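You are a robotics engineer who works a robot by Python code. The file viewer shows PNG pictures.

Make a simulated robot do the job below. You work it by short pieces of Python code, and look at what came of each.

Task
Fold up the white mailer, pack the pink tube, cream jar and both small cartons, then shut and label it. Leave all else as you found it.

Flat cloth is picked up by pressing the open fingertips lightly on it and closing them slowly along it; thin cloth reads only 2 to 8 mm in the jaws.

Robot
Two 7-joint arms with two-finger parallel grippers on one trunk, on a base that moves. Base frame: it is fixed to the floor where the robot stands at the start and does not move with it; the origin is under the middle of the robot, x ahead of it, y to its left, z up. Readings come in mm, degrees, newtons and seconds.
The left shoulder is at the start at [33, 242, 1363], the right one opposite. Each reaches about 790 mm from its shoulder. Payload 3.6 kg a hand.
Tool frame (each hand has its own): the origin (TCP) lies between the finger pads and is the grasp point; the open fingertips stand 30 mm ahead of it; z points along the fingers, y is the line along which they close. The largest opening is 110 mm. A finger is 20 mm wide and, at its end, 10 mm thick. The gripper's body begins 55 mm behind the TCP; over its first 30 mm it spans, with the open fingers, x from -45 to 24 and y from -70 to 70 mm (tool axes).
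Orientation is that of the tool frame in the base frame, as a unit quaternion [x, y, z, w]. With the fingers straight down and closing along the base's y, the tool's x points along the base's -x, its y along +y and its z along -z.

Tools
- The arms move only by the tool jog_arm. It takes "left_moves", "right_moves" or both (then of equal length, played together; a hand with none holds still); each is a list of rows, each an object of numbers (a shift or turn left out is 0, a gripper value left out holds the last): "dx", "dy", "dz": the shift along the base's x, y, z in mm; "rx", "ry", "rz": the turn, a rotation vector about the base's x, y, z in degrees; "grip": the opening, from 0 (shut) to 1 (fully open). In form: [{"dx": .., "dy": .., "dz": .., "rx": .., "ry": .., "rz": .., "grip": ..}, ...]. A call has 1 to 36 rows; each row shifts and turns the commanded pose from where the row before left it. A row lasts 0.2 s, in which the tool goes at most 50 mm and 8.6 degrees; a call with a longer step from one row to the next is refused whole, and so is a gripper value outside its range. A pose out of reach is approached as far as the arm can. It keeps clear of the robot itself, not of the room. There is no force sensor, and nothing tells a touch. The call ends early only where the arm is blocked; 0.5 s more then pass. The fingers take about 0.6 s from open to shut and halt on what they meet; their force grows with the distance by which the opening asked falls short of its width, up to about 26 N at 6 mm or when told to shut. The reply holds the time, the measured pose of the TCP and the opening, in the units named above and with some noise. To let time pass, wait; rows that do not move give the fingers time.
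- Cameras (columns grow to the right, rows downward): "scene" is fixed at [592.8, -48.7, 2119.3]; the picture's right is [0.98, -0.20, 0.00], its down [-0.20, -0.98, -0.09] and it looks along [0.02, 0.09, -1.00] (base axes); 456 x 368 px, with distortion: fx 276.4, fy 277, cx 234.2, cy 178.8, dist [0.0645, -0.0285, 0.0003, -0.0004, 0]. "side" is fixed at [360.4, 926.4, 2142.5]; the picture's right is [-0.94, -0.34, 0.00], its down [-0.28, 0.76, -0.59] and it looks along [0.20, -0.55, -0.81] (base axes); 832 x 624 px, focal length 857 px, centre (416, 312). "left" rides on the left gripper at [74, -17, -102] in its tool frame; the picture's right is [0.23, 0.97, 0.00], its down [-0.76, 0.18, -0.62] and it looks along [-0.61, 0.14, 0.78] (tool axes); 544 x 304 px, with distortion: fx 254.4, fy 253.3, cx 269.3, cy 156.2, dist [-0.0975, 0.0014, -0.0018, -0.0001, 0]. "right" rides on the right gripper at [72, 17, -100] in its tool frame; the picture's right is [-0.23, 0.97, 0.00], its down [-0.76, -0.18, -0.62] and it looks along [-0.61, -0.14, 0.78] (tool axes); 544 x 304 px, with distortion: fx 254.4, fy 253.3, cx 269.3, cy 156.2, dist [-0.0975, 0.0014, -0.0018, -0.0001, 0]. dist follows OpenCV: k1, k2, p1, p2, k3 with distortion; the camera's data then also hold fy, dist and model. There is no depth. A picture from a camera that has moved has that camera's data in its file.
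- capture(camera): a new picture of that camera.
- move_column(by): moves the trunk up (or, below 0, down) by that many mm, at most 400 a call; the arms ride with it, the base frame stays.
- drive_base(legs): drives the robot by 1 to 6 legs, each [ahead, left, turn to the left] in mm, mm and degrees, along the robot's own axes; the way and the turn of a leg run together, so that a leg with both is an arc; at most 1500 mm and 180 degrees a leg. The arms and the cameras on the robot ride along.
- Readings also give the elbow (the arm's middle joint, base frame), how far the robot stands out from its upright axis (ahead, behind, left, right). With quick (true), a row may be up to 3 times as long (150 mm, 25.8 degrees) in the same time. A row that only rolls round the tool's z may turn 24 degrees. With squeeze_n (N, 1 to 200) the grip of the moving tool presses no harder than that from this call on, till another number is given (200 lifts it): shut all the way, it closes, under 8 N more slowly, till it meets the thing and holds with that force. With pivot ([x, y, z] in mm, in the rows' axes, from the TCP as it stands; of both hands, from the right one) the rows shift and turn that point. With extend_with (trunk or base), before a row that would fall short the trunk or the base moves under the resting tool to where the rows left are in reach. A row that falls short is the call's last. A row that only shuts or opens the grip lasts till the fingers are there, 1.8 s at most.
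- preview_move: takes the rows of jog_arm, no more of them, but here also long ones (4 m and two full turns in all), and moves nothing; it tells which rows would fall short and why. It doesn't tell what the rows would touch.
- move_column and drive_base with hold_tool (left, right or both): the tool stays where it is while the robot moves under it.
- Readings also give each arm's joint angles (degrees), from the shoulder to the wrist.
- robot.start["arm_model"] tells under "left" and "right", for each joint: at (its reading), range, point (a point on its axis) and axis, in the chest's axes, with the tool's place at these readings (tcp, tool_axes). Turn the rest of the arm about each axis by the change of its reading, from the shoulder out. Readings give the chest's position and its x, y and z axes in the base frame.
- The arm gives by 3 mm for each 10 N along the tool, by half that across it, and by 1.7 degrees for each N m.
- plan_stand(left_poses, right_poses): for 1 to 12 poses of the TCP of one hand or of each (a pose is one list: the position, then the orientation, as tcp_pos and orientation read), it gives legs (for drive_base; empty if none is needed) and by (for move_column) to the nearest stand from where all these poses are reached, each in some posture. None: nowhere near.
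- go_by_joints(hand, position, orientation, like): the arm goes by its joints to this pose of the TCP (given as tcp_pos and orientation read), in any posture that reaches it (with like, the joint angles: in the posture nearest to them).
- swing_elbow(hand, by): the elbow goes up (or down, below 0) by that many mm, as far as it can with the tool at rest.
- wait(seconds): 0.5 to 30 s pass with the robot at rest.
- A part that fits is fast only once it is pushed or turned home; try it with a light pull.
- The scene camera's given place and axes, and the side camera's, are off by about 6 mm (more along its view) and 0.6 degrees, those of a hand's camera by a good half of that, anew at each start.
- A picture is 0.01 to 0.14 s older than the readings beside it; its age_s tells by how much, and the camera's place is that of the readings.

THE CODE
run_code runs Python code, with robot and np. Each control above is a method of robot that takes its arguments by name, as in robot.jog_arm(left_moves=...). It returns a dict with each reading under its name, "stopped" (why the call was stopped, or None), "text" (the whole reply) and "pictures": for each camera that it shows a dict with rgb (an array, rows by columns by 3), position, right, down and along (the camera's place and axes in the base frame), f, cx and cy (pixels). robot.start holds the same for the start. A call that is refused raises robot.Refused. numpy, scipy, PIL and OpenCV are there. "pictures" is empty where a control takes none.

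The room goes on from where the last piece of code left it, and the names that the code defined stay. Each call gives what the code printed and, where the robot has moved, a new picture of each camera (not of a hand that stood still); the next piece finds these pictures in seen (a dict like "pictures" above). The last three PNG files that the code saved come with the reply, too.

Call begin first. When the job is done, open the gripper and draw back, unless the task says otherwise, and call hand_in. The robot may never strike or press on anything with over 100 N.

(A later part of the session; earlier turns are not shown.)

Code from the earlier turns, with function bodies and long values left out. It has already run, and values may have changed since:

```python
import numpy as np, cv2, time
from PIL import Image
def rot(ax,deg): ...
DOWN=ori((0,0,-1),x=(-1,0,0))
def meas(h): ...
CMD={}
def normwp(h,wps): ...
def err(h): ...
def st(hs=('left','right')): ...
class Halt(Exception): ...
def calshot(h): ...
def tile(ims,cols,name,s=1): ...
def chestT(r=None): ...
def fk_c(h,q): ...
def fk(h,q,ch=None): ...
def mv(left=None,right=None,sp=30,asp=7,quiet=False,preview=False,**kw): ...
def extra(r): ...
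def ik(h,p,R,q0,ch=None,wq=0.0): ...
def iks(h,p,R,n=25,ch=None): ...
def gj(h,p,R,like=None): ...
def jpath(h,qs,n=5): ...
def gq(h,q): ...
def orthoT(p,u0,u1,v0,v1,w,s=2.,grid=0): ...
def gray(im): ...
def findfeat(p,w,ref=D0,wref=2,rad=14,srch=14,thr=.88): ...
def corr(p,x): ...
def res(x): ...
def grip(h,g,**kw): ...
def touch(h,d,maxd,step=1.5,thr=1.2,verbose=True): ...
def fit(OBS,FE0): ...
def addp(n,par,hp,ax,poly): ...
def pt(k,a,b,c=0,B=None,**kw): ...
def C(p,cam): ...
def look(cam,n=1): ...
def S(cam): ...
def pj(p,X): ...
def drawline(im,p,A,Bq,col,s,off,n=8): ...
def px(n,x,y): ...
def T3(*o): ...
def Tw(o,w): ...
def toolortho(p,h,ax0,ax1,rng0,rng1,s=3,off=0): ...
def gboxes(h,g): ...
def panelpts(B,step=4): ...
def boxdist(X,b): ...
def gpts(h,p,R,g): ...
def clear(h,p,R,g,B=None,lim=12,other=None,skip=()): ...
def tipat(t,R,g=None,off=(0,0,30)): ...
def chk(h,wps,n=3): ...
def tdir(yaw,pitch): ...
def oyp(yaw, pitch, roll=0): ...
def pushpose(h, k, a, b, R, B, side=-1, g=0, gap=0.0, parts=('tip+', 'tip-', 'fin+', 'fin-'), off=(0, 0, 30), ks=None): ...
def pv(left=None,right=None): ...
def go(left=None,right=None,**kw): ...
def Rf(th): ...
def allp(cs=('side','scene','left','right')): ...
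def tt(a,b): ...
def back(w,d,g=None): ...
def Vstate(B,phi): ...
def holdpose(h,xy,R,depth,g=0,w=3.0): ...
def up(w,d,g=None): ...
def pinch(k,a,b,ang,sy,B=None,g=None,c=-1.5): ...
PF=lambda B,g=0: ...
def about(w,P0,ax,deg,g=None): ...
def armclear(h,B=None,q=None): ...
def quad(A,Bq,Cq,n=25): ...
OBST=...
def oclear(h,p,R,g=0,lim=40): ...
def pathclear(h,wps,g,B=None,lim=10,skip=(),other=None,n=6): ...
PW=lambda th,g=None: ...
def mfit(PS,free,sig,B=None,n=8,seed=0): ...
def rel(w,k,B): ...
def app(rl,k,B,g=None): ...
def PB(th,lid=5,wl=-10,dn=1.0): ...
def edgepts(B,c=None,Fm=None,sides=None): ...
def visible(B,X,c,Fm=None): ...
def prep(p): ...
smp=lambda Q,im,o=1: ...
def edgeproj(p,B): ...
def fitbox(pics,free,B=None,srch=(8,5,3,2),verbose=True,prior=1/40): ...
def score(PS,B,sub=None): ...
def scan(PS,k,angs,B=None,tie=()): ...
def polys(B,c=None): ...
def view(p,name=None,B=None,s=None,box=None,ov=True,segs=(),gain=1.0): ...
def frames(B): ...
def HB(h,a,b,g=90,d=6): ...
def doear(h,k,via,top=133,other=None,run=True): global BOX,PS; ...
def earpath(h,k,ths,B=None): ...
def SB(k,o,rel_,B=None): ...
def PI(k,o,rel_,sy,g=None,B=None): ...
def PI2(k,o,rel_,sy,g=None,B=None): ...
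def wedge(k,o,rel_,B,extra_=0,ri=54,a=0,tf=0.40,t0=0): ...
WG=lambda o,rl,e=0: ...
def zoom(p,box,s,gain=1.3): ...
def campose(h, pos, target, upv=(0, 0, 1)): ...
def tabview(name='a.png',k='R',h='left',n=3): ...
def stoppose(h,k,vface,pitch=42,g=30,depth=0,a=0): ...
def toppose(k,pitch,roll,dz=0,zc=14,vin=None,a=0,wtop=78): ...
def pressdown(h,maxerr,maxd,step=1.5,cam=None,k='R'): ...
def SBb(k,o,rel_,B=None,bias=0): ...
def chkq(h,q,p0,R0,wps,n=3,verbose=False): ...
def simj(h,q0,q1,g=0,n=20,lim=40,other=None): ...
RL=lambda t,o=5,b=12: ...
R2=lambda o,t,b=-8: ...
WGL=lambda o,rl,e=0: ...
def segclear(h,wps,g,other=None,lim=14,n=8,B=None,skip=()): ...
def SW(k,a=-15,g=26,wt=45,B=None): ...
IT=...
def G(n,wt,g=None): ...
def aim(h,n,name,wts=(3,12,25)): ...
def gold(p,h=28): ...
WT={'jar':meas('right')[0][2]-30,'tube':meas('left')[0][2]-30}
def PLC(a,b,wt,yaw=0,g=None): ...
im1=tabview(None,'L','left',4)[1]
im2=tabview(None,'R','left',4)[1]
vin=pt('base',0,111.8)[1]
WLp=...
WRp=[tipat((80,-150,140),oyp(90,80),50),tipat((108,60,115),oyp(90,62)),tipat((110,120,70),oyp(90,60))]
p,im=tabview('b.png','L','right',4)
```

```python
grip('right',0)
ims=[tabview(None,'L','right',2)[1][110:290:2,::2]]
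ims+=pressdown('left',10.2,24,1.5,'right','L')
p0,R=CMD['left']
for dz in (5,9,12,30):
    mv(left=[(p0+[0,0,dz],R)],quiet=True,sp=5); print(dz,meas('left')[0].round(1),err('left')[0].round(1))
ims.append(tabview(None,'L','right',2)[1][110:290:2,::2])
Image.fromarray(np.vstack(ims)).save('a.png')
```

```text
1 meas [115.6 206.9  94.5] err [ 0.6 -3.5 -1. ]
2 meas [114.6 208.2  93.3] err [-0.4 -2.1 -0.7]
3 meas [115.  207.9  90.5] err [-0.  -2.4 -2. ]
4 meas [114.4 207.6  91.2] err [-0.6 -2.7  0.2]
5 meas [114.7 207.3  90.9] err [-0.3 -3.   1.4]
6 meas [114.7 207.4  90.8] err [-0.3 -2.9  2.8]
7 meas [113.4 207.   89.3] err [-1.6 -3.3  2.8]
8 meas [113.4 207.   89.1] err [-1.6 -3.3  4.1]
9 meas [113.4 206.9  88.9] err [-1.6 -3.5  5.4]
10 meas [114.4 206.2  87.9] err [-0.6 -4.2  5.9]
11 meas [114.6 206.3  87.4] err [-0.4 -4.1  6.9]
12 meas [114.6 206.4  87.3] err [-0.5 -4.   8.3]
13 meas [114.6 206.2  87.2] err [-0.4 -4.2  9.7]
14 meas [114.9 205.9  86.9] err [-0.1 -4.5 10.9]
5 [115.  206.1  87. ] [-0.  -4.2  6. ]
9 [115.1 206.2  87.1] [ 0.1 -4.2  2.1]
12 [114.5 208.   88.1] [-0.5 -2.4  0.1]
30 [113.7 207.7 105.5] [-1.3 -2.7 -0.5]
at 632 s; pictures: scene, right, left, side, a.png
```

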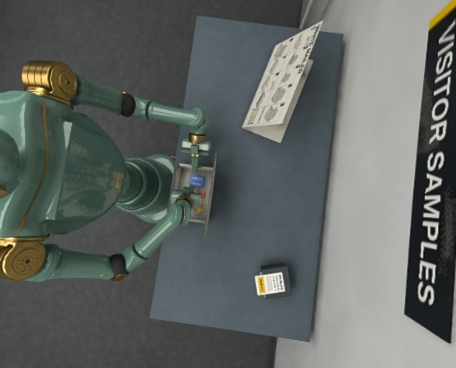

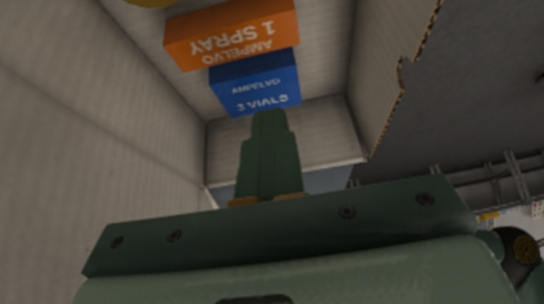

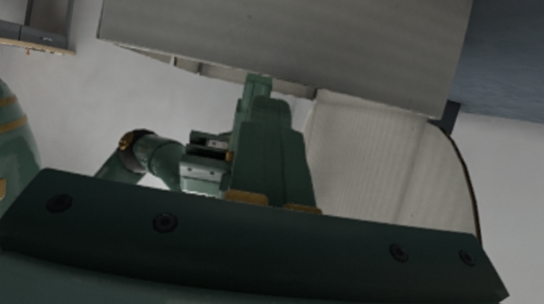

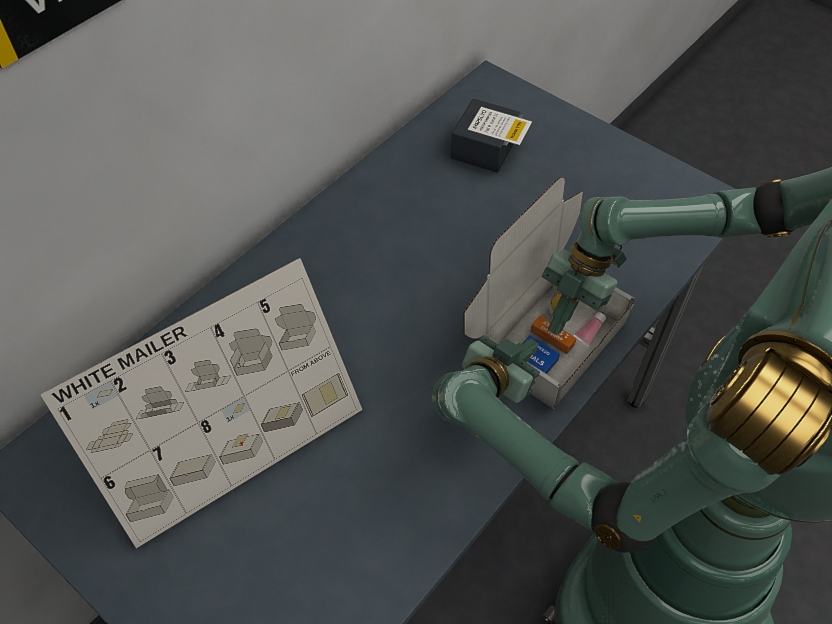

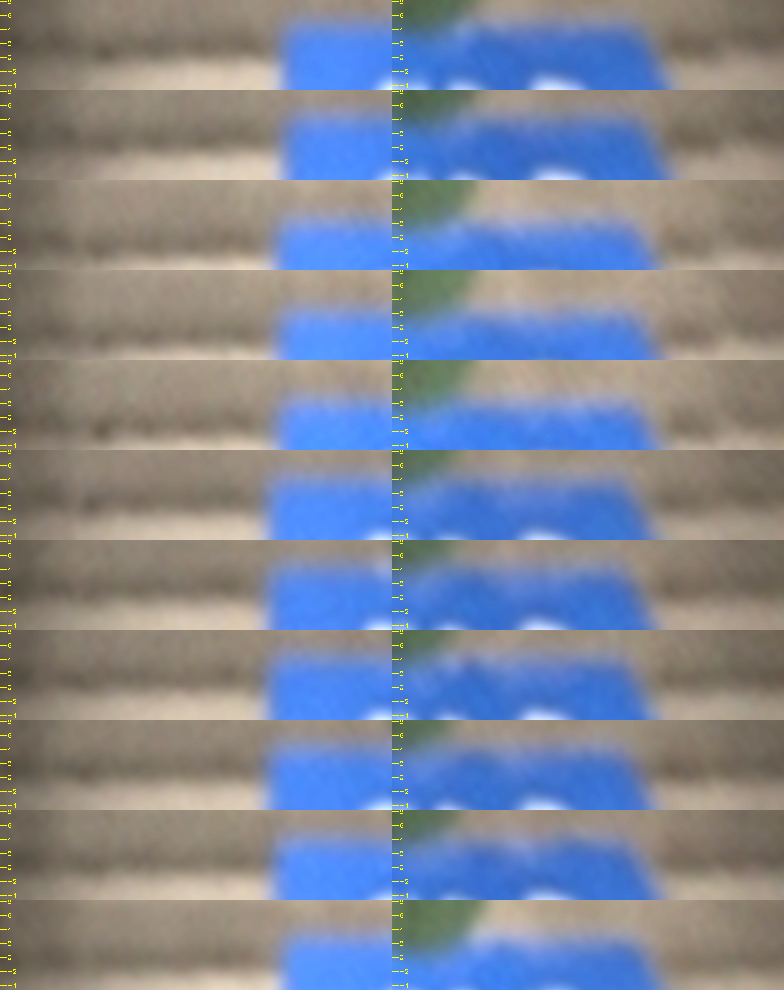

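```python
go(right=[tipat((100,90,120),oyp(90,65)),tipat((70,-60,170),oyp(90,85),24)],quiet=True)
PS=allp(); BOX=fitbox(PS,['u','v','yaw','F','B','lid','tuck','wL','wR'],srch=(5,3,2)); view(PS[0],'a.png')
PT=pinch('tuck',369.8-26,0,180,1,BOX,24)
if PT[1].apply([1,0,0])[1]>0: PT=pinch('tuck',369.8-26,0,180,-1,BOX,24)
print(PT[0],PT[1].as_matrix().round(2))
rlT=rel(PT,'tuck',BOX); BB=dict(BOX)
TK=lambda t,l=0: app(rlT,'tuck',dict(BB,tuck=t,lid=BB['lid']+l))
hl=toppose('L',25,0,-9,vin=vin)
W=[tipat((90,-20,280),oyp(90,90),24),tipat((130,60,325),oyp(90,90)),back(PT,50),PT]
print(pathclear('right',W,24,lim=12,other=hl)); chk('right',W+[TK(t) for t in range(15,106,15)]); print(pv(right=W+[TK(t) for t in range(15,106,15)]))
for t in (30,60,90,105): print(t,clear('right',*TK(t)[:2],3,dict(BB,tuck=t),25,other=hl,skip=('tuck',)))
```

```text
fit {'u': 115.8, 'v': 89.8, 'yaw': 0.4, 'F': (86.4, 119), 'B': (84.5, 56), 'lid': (2.5, 82), 'tuck': (1.4, 57), 'wL': (2.6, 48), 'wR': (3.4, 90)} med 0.2
[209.9  90.4 297.5] [[ 0. -1. -0.]
 [-1. -0. -0.]
 [-0.  0. -1.]]
[(12.0, 'tip+', 'tuck'), (12.0, 'tip-', 'tuck')]
[ 90. -20. 310.] e 0.0 [74, 34, -69, 118, 131, -134, 41] marg 26 elb [  18. -290.  426.]
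[130.  60. 355.] e 0.0 [83, 18, -72, 100, 135, -136, 42] marg 28 elb [  57. -208.  465.]
[211.  90. 348.] e 0.0 [81, 5, -66, 72, 127, -140, 26] marg 24 elb [  63. -141.  456.]
[210.  90. 298.] e 0.0 [74, 5, -64, 73, 118, -137, 22] marg 27 elb [  55. -140.  417.]
[193.  90. 296.] e 0.0 [70, 10, -65, 91, 105, -134, 28] marg 30 elb [  47. -165.  396.]
[175.  90. 290.] e 0.0 [66, 13, -69, 106, 88, -132, 34] marg 32 elb [  35. -182.  373.]
[159.  90. 279.] e 0.0 [61, 15, -76, 115, 68, -131, 38] marg 29 elb [  21. -191.  349.]
[147.  90. 265.] e 0.0 [58, 16, -86, 119, 47, -129, 43] marg 25 elb [  10. -198.  332.]
[139.  90. 248.] e 0.0 [57, 16, -98, 117, 26, -128, 50] marg 27 elb [   2. -197.  322.]
[136.  90. 229.] e 0.0 [55, 14, -107, 108, 9, -130, 58] marg 34 elb [  -5. -188.  310.]
[137.  90. 210.] e 0.0 [52, 11, -113, 95, -4, -132, 68] marg 32 elb [ -15. -171.  294.]
every row is in reach
30 []
60 []
90 []
105 []
at 634 s; pictures: scene, right, side, a.png
```

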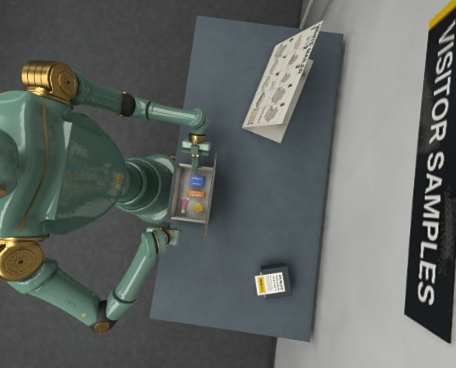

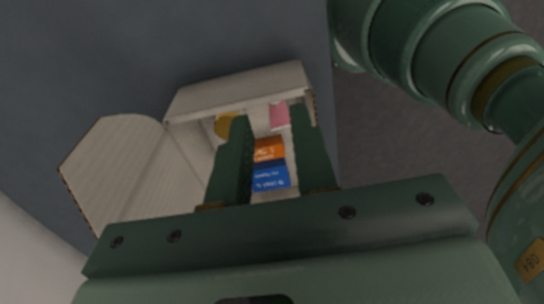

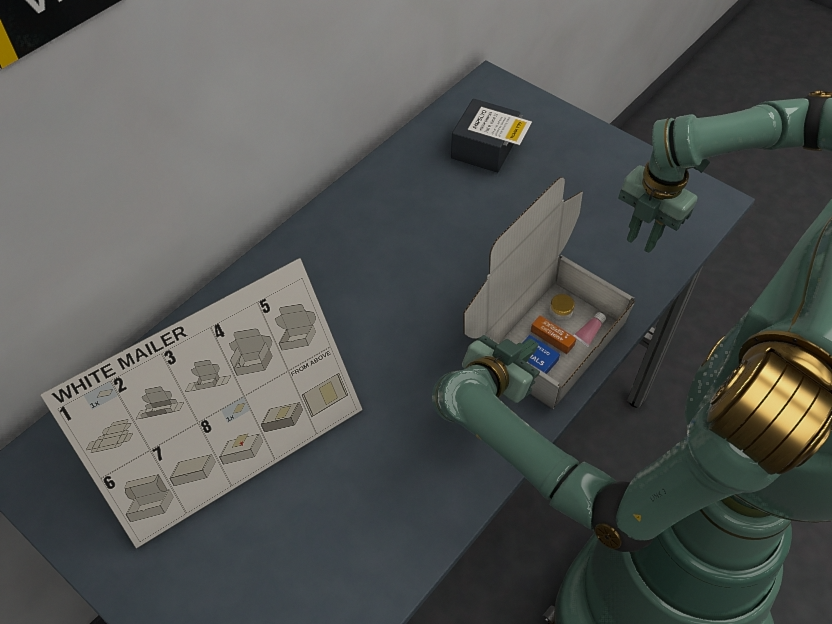

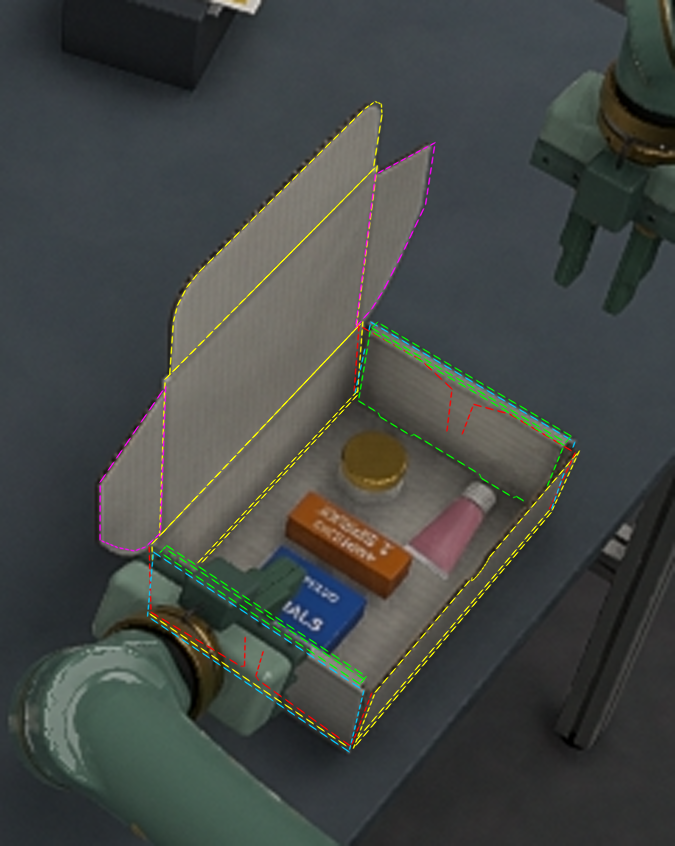

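```python
hl=(hl[0]+[0,-1.5,0],hl[1],0)
go(left=[up(hl,10),hl],sp=6)
go(right=W[:3]+[back(PT,32)],sp=22)
PS=allp(); view(PS[3],'a.png'); view(PS[0],'b.png')
```

```text
left tcp [115.6 206.8  85.6] tip [115.8 179.5  73.2] err [-0.1 -2.1  1.6] [-0.5  0.1  0.2] open 0.0 q [12, 9, -5, 79, 108, -105, -57] elb [-170.  386.  202.]
right tcp [211.3  89.  328.7] tip [210.5  89.  298.7] err [ 0.6 -1.4 -0.8] [ 0.   0.1 -0.2] open 24.2 q [80, 6, -66, 72, 124, -138, 24] elb [  64. -143.  444.]
at 639 s; pictures: scene, right, left, side, a.png, b.png
```

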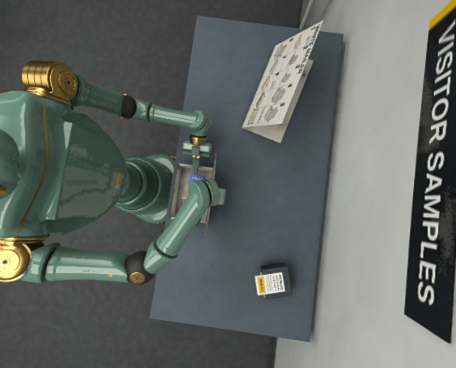

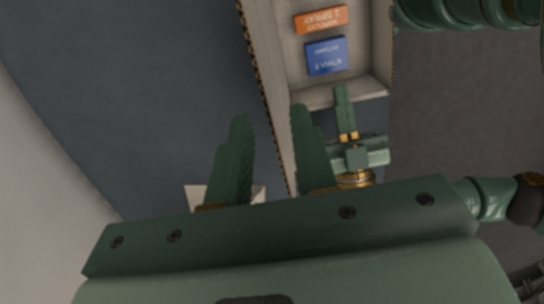

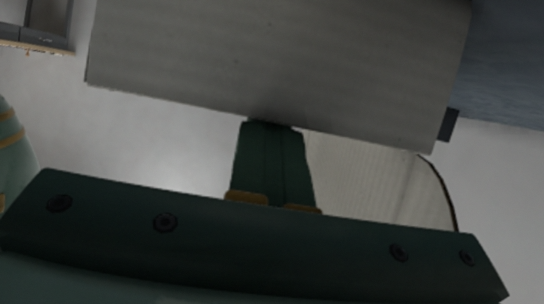

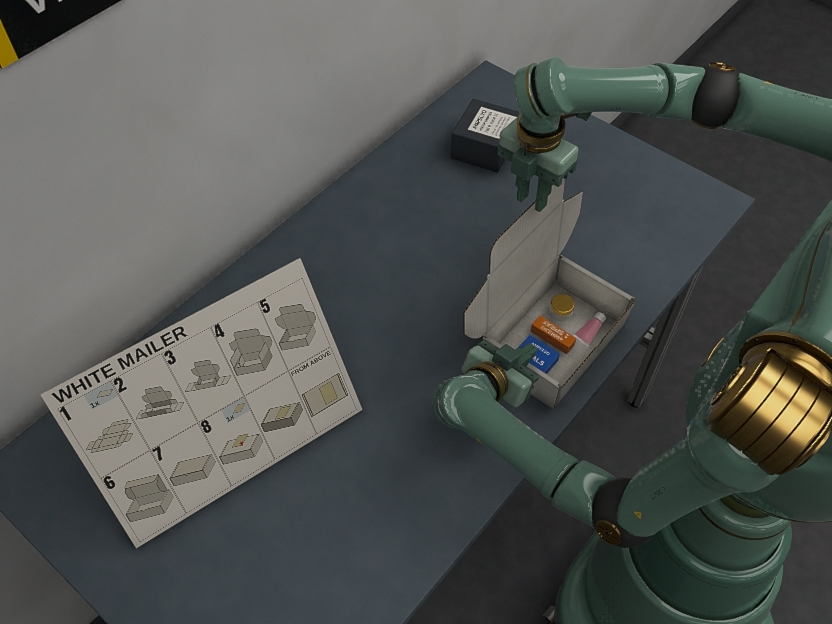

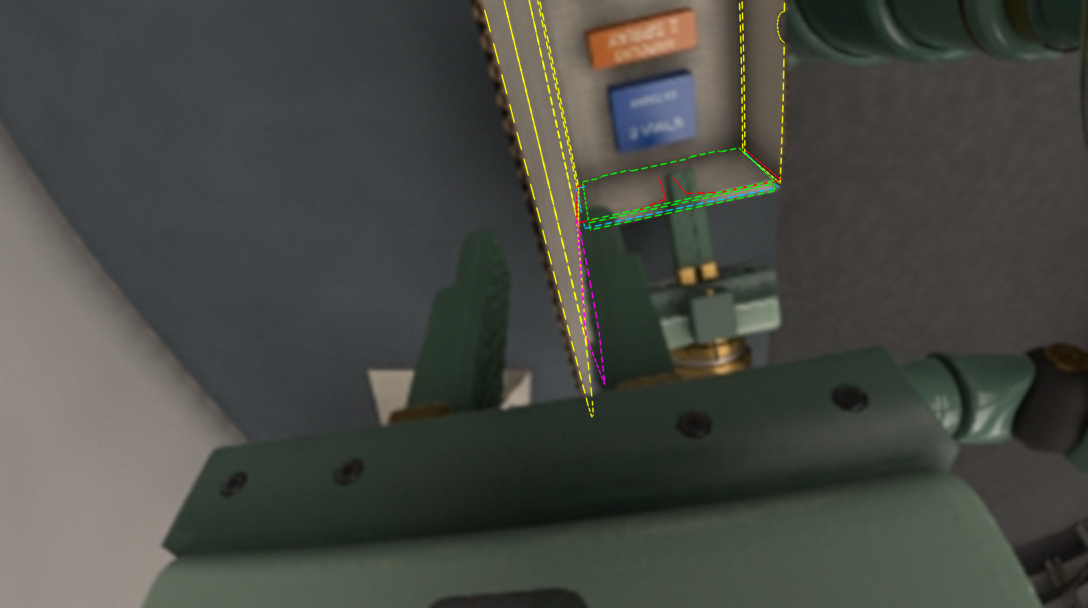

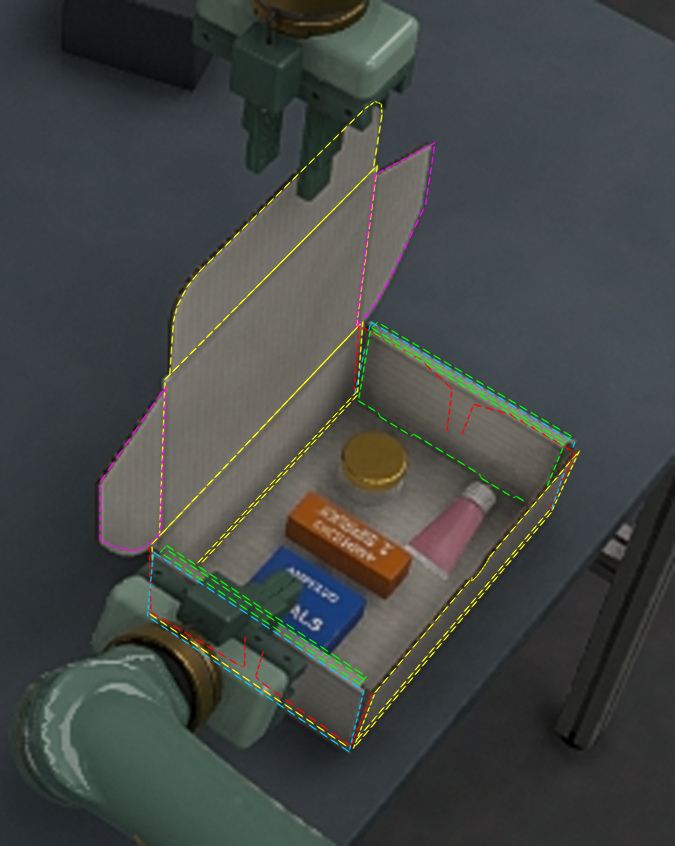

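```python
hl=up(hl,-1); go(left=[hl],sp=3,quiet=True)
go(right=[PT],sp=10); print(grip('right',0))
go(right=[TK(t) for t in (10,20,30,40,50,60,70,80,88,96)],sp=12,asp=5)
PS=allp(); Bt=fitbox(PS,['u','v','yaw','B','lid','tuck'],B=dict(BB,tuck=94),srch=(8,5,3,2)); view(PS[0],'a.png',B=Bt); view(PS[3],'b.png',B=Bt); st()
```

```text
right tcp [210.4  88.6 296.5] tip [209.6  88.6 266.5] err [ 0.6 -1.8 -1. ] [ 0.   0.1 -0.2] open 24.2 q [75, 6, -66, 73, 118, -135, 22] elb [  56. -141.  421.]
1.7
right tcp [135.4  88.6 221.4] tip [165.4  89.2 222.7] err [-0.2 -1.3  0. ] [0.2 0.4 0.7] open 1.7 q [55, 13, -110, 104, 3, -130, 62] elb [  -8. -186.  304.]
fit {'u': 117.0, 'v': 91.9, 'yaw': 1.1, 'B': (84.4, 32), 'lid': (2.2, 35), 'tuck': (95.8, 105)} med 0.21
left tcp [115.9 206.7  85.3] tip [116.2 179.4  72.9] err [ 0.2 -2.2  2.3] [-0.5  0.1  0.3] open 0.0 q [12, 9, -5, 79, 108, -104, -57] elb [-173.  388.  202.]
right tcp [135.4  88.6 221.4] tip [165.4  89.2 222.7] err [-0.2 -1.3  0. ] [0.2 0.4 0.7] open 1.7 q [55, 13, -110, 104, 3, -130, 62] elb [  -8. -186.  304.]
at 646 s; pictures: scene, right, side, a.png, b.png
```

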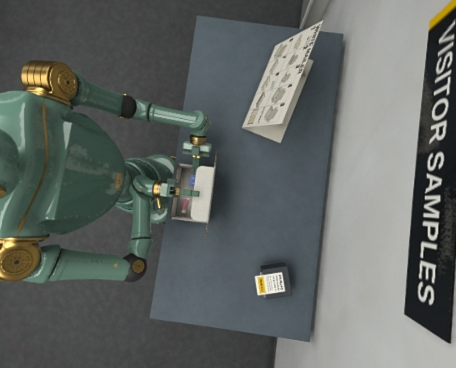

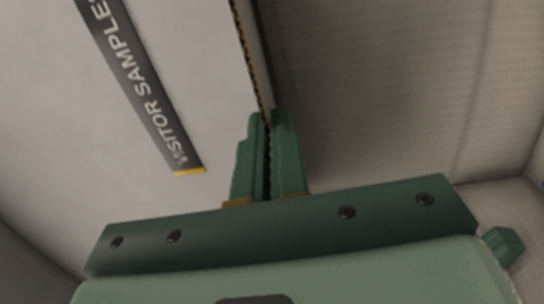

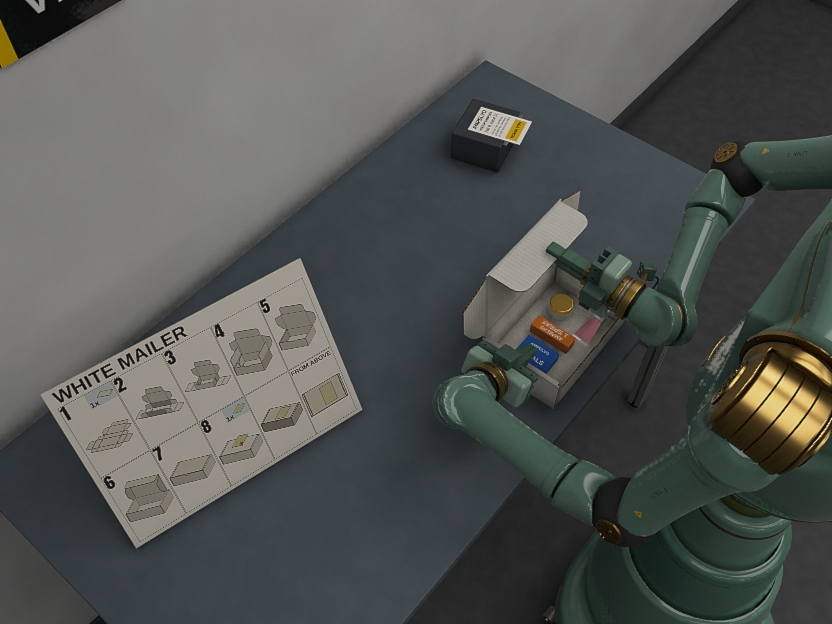

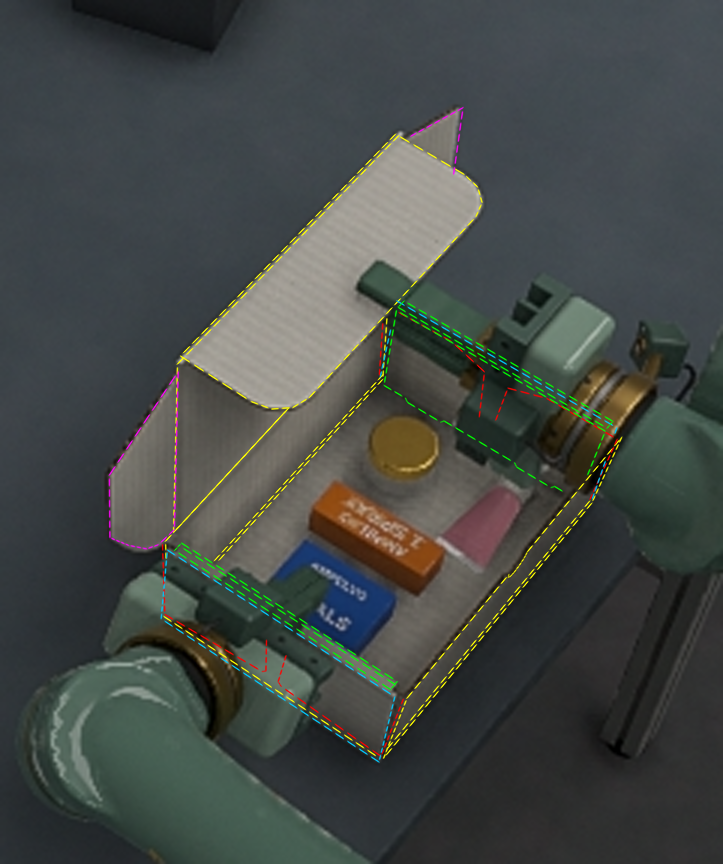

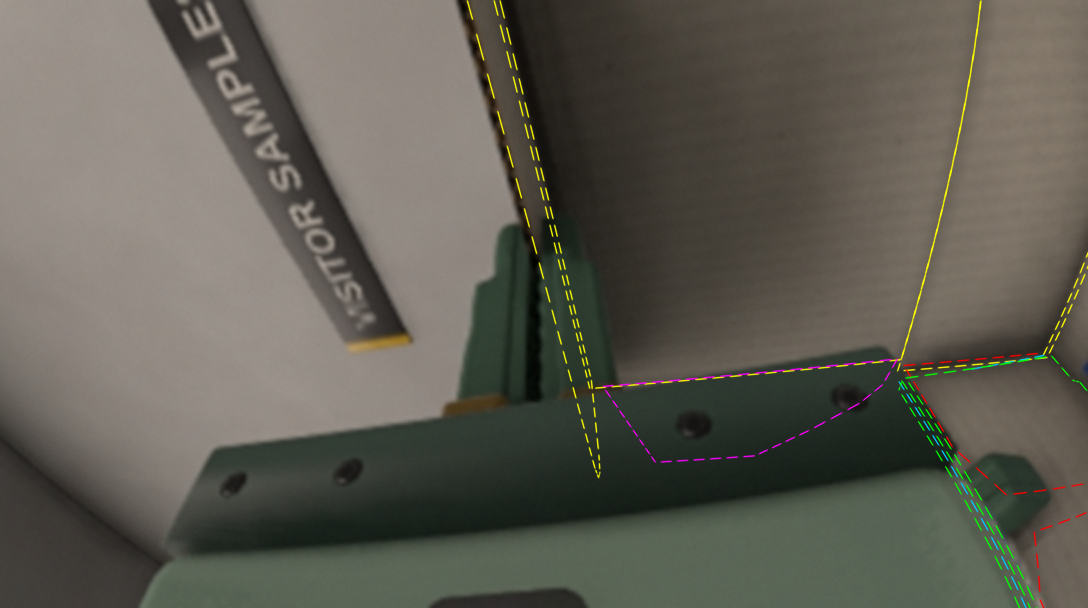

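```python
go(right=[TK(t) for t in (88,78,68,60)],sp=12,asp=5,quiet=True); grip('right',24)
w=TK(60); go(right=[back(w,45,24)],sp=15,quiet=True)
go(left=[up(hl,30),tipat((110,270,130),oyp(-90,45),24),tipat((100,330,160),oyp(-90,70),24)],sp=15,quiet=True)
go(right=[tipat((90,-30,260),oyp(90,70,-30),24),tipat((100,-150,180),oyp(90,70),24)],quiet=True)
PS=allp(); BOX=fitbox(PS,['u','v','yaw','F','B','lid','tuck','wL','wR'],B=dict(Bt,tuck=59),srch=(8,5,3,2)); view(PS[0],'a.png'); view(PS[2],'b.png'); view(PS[3],'c.png'); st()
```

```text
fit {'u': 116.4, 'v': 92.3, 'yaw': 1.1, 'F': (86.5, 140), 'B': (86.0, 51), 'lid': (-0.3, 50), 'tuck': (62.2, 115), 'wL': (1.5, 35), 'wR': (1.3, 52)} med 0.24
left tcp [ 99.9 337.5 187.7] tip [ 99.9 327.2 159.5] err [-0.1 -2.7 -0.5] [-0.2  0.1  0.3] open 24.1 q [22, 40, -22, 112, 108, -124, -9] elb [-144.  532.  278.]
right tcp [ 100.5 -160.7  206.9] tip [ 100.4 -150.5  178.7] err [ 0.5 -0.5 -1.3] [0.1 0.1 0. ] open 23.9 q [44, 63, -54, 114, 111, -92, -20] elb [-123. -408.  396.]
at 656 s; pictures: scene, right, left, side, a.png, b.png, c.png
```

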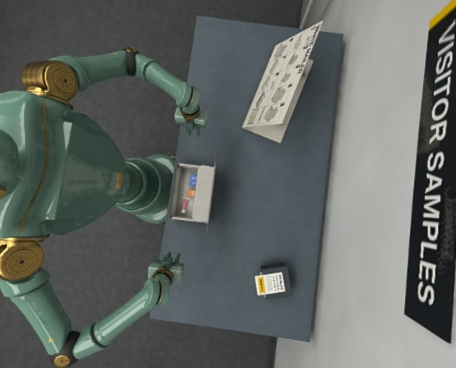

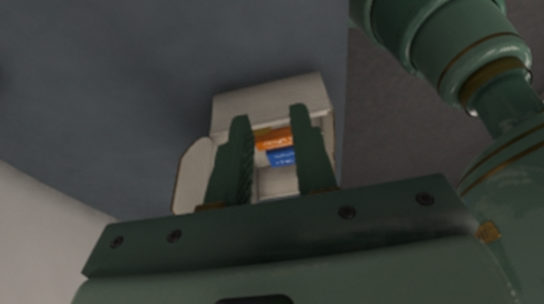

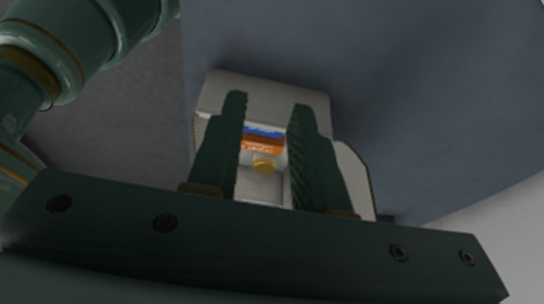

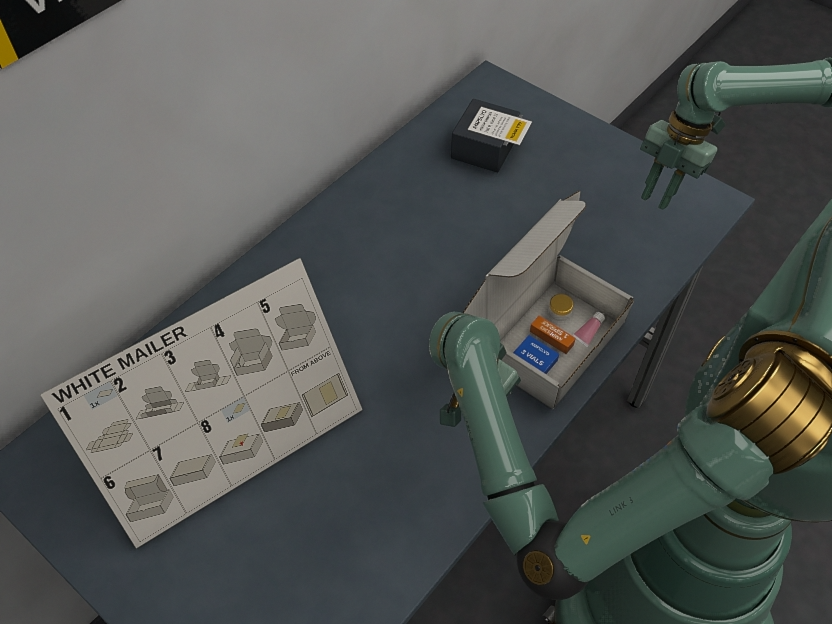

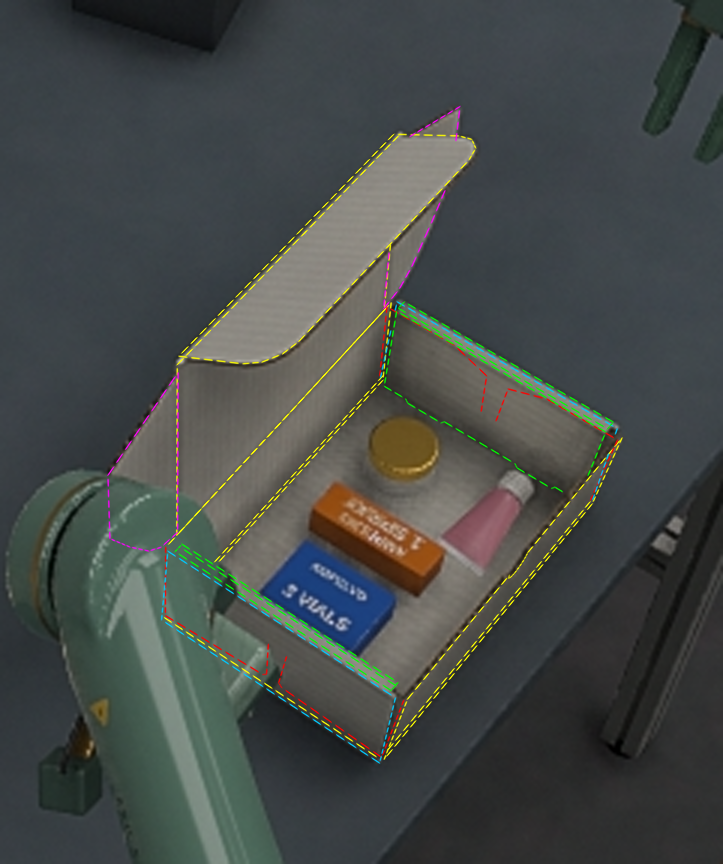

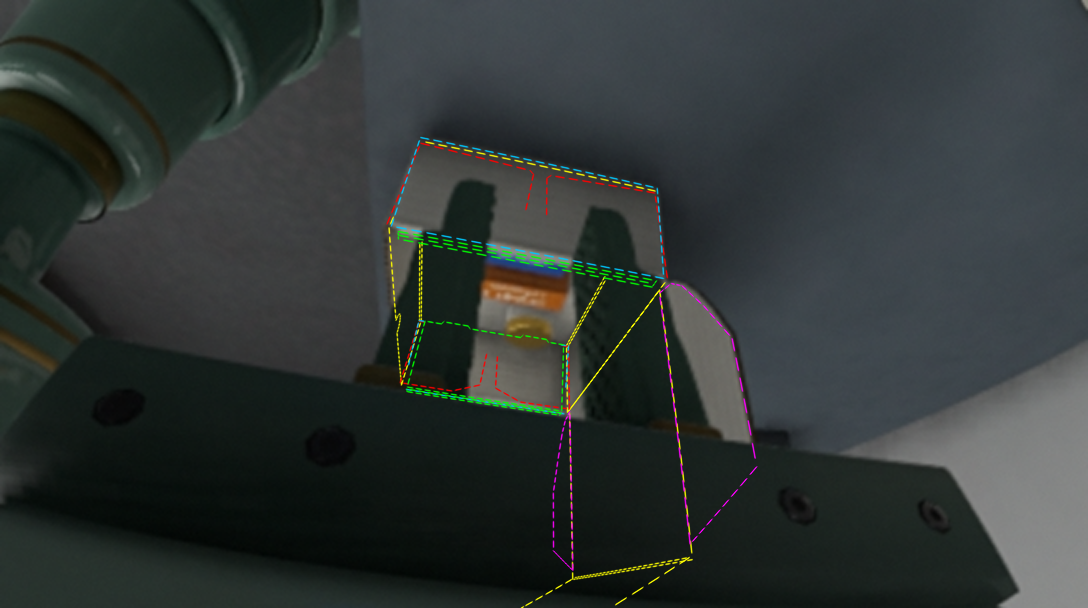

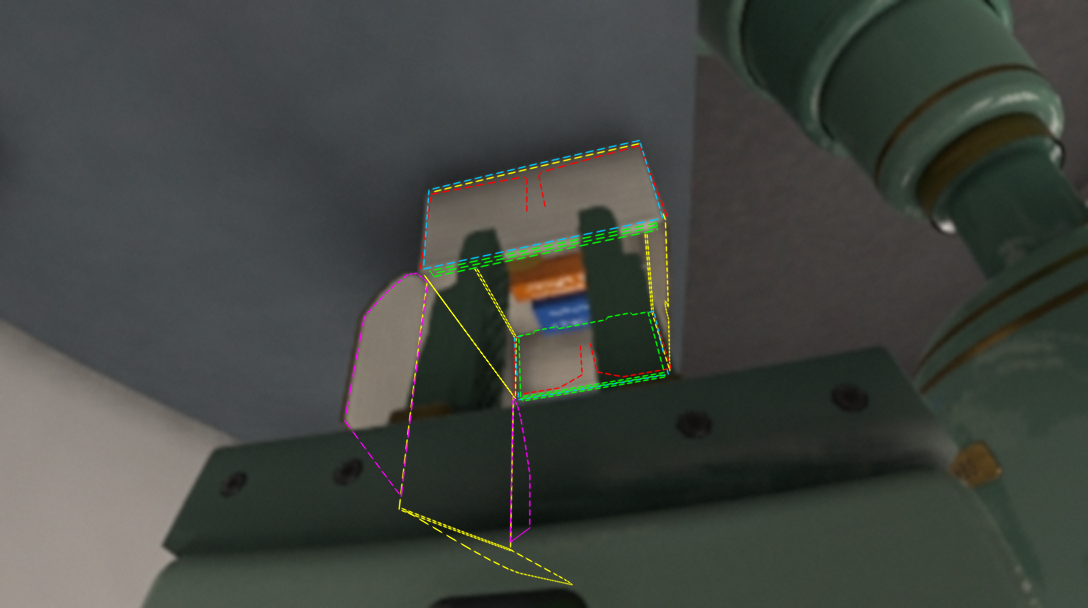

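```python
BOX.update(B=85,lid=1.0); BB=dict(BOX)
def WP(k,sy,g=22,al=37,s_=102,d_=44,B=None):
    s=1 if k=='L' else -1
    return pinch('w'+k,151+s_,s*(107.3+d_),180+s*al,sy,B or BB,g)
def WS_(ps,l): return dict(BB,wL=ps,wR=ps,lid=l)
SEQW=[(20,1),(40,1),(60,1),(80,1),(100,1),(100,15),(100,30),(100,45),(100,59)]
for sy in (1,-1):
    PWL=WP('L',sy); PWR=WP('R',-sy); rL=rel(PWL,'wL',BB); rR=rel(PWR,'wR',BB)
    print('sy',sy,'camera dir',PWL[1].apply([1,0,0]).round(2),PWR[1].apply([1,0,0]).round(2))
    for ps,l in SEQW[1::2]+SEQW[-1:]:
        Bx=WS_(ps,l); a=app(rL,'wL',Bx,3); b=app(rR,'wR',Bx,3)
        print(ps,l,(a[0]-a[1].apply([0,0,190])).round(),clear('left',*a,Bx,14,other=b,skip=('wL',))[:4])
    for h,P,rr,k in(('left',PWL,rL,'wL'),('right',PWR,rR,'wR')):
        seq=[app(rr,k,WS_(*s)) for s in SEQW]
        for m,q in iks(h,*P[:2],n=14)[::3]: print(h,round(m),q.round().astype(int).tolist(),chkq(h,q,P[0],P[1],seq,n=1))
```

```text
sy 1 camera dir [ 0.1 -0.8  0.6] [0.  0.8 0.6]
40 1 [102. 335. 360.] []
80 1 [ 43. 229. 364.] []
100 15 [-21. 166. 318.] [(4.9, 'body', 'tuck')]
100 45 [-113.  165.  176.] [(4.9, 'body', 'tuck')]
100 59 [-128.  164.   98.] [(4.9, 'body', 'tuck'), (11.6, 'fin-', 'iL'), (11.6, 'fin-', 'rL'), (12.4, 'tip-', 'iL')]
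left 60 [63, 43, -73, 84, -99, 77, -78] (1, np.float64(0.812), [84, -22, -146, 102, -163, 131, 146])
left 47 [81, 44, -100, 84, -77, 61, -79] (1, np.float64(0.812), [84, -22, -146, 102, -163, 131, 146])
left 29 [92, 41, -118, 84, -59, 52, -84] (1, np.float64(0.812), [84, -22, -146, 102, -163, 131, 146])
right 60 [73, 45, -87, 82, -86, 71, -83] (1, np.float64(0.836), [86, -22, -146, 106, -163, 130, 149])
right 53 [77, 45, -94, 82, -80, 67, -84] (1, np.float64(0.836), [86, -22, -146, 106, -163, 130, 149])
right 31 [91, 42, -116, 82, -61, 57, -88] (1, np.float64(0.836), [86, -22, -146, 106, -163, 130, 149])
right 16 [42, 29, -30, 82, 113, -111, 156] (1, np.float64(0.858), [50, 14, -132, 95, 69, 161, 65])
sy -1 camera dir [-0.1  0.8 -0.6] [-0.  -0.8 -0.6]
40 1 [102. 335. 360.] []
80 1 [ 43. 229. 364.] []
100 15 [-21. 166. 318.] [(4.9, 'body', 'tuck'), (12.5, 'mot', 'tuck')]
100 45 [-113.  165.  176.] [(4.9, 'body', 'tuck'), (12.5, 'mot', 'tuck')]
100 59 [-128.  164.   98.] [(4.9, 'body', 'tuck'), (11.6, 'fin+', 'iL'), (11.6, 'fin+', 'rL'), (12.4, 'tip+', 'iL')]
left 54 [77, 44, -93, 84, -82, 65, 102] (1, np.float64(0.959), [-22, -4, -30, 93, -115, -47, 137])
left 33 [74, 44, -89, 84, 131, -67, -41] (3, np.float64(0.0), [33, 19, -108, 93, -12, -131, 169])
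right 52 [78, 45, -95, 82, -80, 67, 96] (1, np.float64(0.899), [-21, 3, -32, 95, -107, -49, 136])
right 29 [76, 45, -92, 82, 135, -68, -46] (2, np.float64(0.0), [34, 23, -110, 95, -13, -129, 170])
at 656 s; pictures: none, as the robot has not moved
```

```python
PWL=WP('L',-1,al=52,s_=104,d_=42); PWR=WP('R',1,al=52,s_=104,d_=42); rL=rel(PWL,'wL',BB); rR=rel(PWR,'wR',BB)
WL_=lambda ps,l=1,g=None: app(rL,'wL',WS_(ps,l),g); WR_=lambda ps,l=1,g=None: app(rR,'wR',WS_(ps,l),g)
AL=[back(PWL,60,24),back(PWL,32,24)]; AR=[back(PWR,60,24),back(PWR,32,24)]
print(pathclear('left',AL+[PWL],24,lim=11),pathclear('right',AR+[PWR],24,lim=11))
PSI=list(range(10,101,10))
for ps in (50,100): print(ps,clear('left',*WL_(ps,1,3),WS_(ps,1),25,other=WR_(ps,1,3),skip=('wL',)))
chk('left',AL+[WL_(p) for p in (0,25,50,75,100)]); chk('right',AR+[WR_(p) for p in (0,25,50,75,100)])
print(pv(left=AL+[WL_(p) for p in (0,25,50,75,100)],right=AR+[WR_(p) for p in (0,25,50,75,100)]))
```

```text
[(11.0, 'tip+', 'wL'), (11.0, 'tip-', 'wL')] [(11.0, 'tip+', 'wR'), (11.0, 'tip-', 'wR')]
50 []
100 [(23.0, 'mot', 'tuck'), (23.5, 'body', 'tuck'), (27.9, 'wrist', 'O:wrist')]
[204. 314. 234.] e 0.0 [35, 28, -13, 81, 125, -119, -26] marg 39 elb [-75. 482. 283.]
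[204. 292. 217.] e 0.0 [34, 24, -13, 81, 120, -117, -28] marg 44 elb [-77. 465. 272.]
[205. 267. 197.] e 0.0 [34, 21, -14, 78, 116, -116, -31] marg 44 elb [-73. 445. 265.]
[178. 260. 199.] e 0.0 [17, 20, -8, 104, 93, -98, -13] marg 40 elb [-148.  445.  224.]
[156. 243. 201.] e 0.0 [6, 12, -9, 121, 61, -92, 9] marg 23 elb [-204.  400.  197.]
[143. 217. 202.] e 0.0 [-1, -4, -17, 127, 23, -91, 26] marg 17 elb [-241.  311.  189.]
[142. 189. 202.] e 0.0 [-3, -19, -25, 119, -15, -89, 47] marg 4 elb [-251.  227.  209.]
[ 213. -126.  234.] e 0.0 [49, 46, -47, 76, 139, -93, -45] marg 25 elb [ -59. -349.  357.]
[ 212. -104.  217.] e 0.0 [48, 43, -47, 77, 135, -90, -46] marg 29 elb [ -57. -338.  346.]
[212. -79. 197.] e 0.0 [47, 39, -48, 75, 132, -88, -47] marg 32 elb [ -50. -322.  334.]
[184. -73. 199.] e 0.0 [36, 51, -48, 102, 104, -57, -23] marg 42 elb [-109. -370.  334.]
[161. -56. 201.] e 0.0 [28, 51, -48, 120, 57, -54, 32] marg 24 elb [-134. -372.  319.]
[148. -31. 202.] e 0.0 [20, 36, -46, 127, 33, -87, 69] marg 17 elb [-142. -306.  255.]
[146.  -3. 202.] e 0.0 [17, 13, -46, 121, 18, -116, 90] marg 23 elb [-148. -193.  208.]
every row is in reach
at 656 s; pictures: scene, side
```

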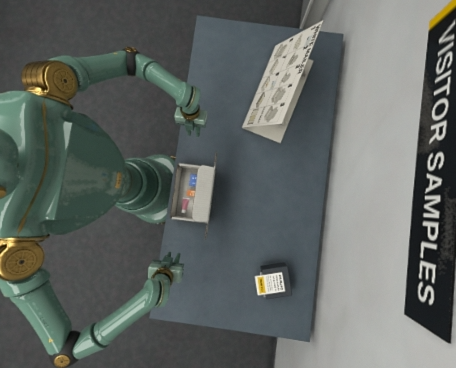

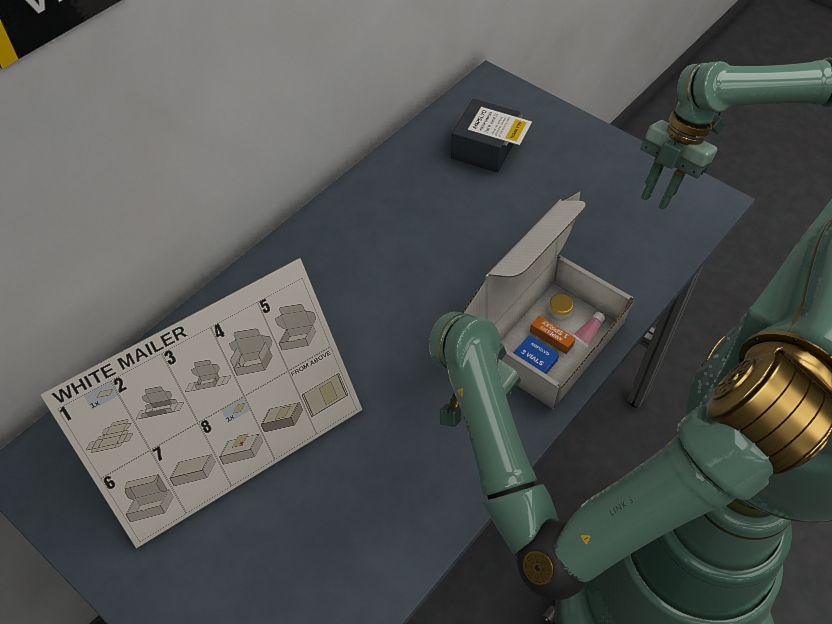

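```python
go(left=AL,right=AR,sp=20)
PS=allp(); Bt=fitbox(PS,['u','v','yaw','lid','wL','wR'],B=BB,srch=(5,3,2)); view(PS[2],'a.png',B=Bt); view(PS[3],'b.png',B=Bt)
```

```text
left tcp [203.9 289.  216.7] tip [203.6 265.4 198.2] err [ 0.1 -3.2 -0.3] [-0.   0.2 -0.1] open 24.1 q [34, 24, -13, 80, 119, -117, -28] elb [-77. 461. 274.]
right tcp [ 211.9 -105.2  215.1] tip [210.5 -81.7 196.6] err [ 0.1 -1.2 -1.9] [-0.2  0.2  0.2] open 23.9 q [48, 42, -46, 76, 135, -91, -46] elb [ -56. -335.  347.]
fit {'u': 116.0, 'v': 92.9, 'yaw': 1.0, 'lid': (0.9, 58), 'wL': (3.0, 68), 'wR': (1.0, 61)} med 0.18
at 658 s; pictures: scene, right, left, side, a.png, b.png
```

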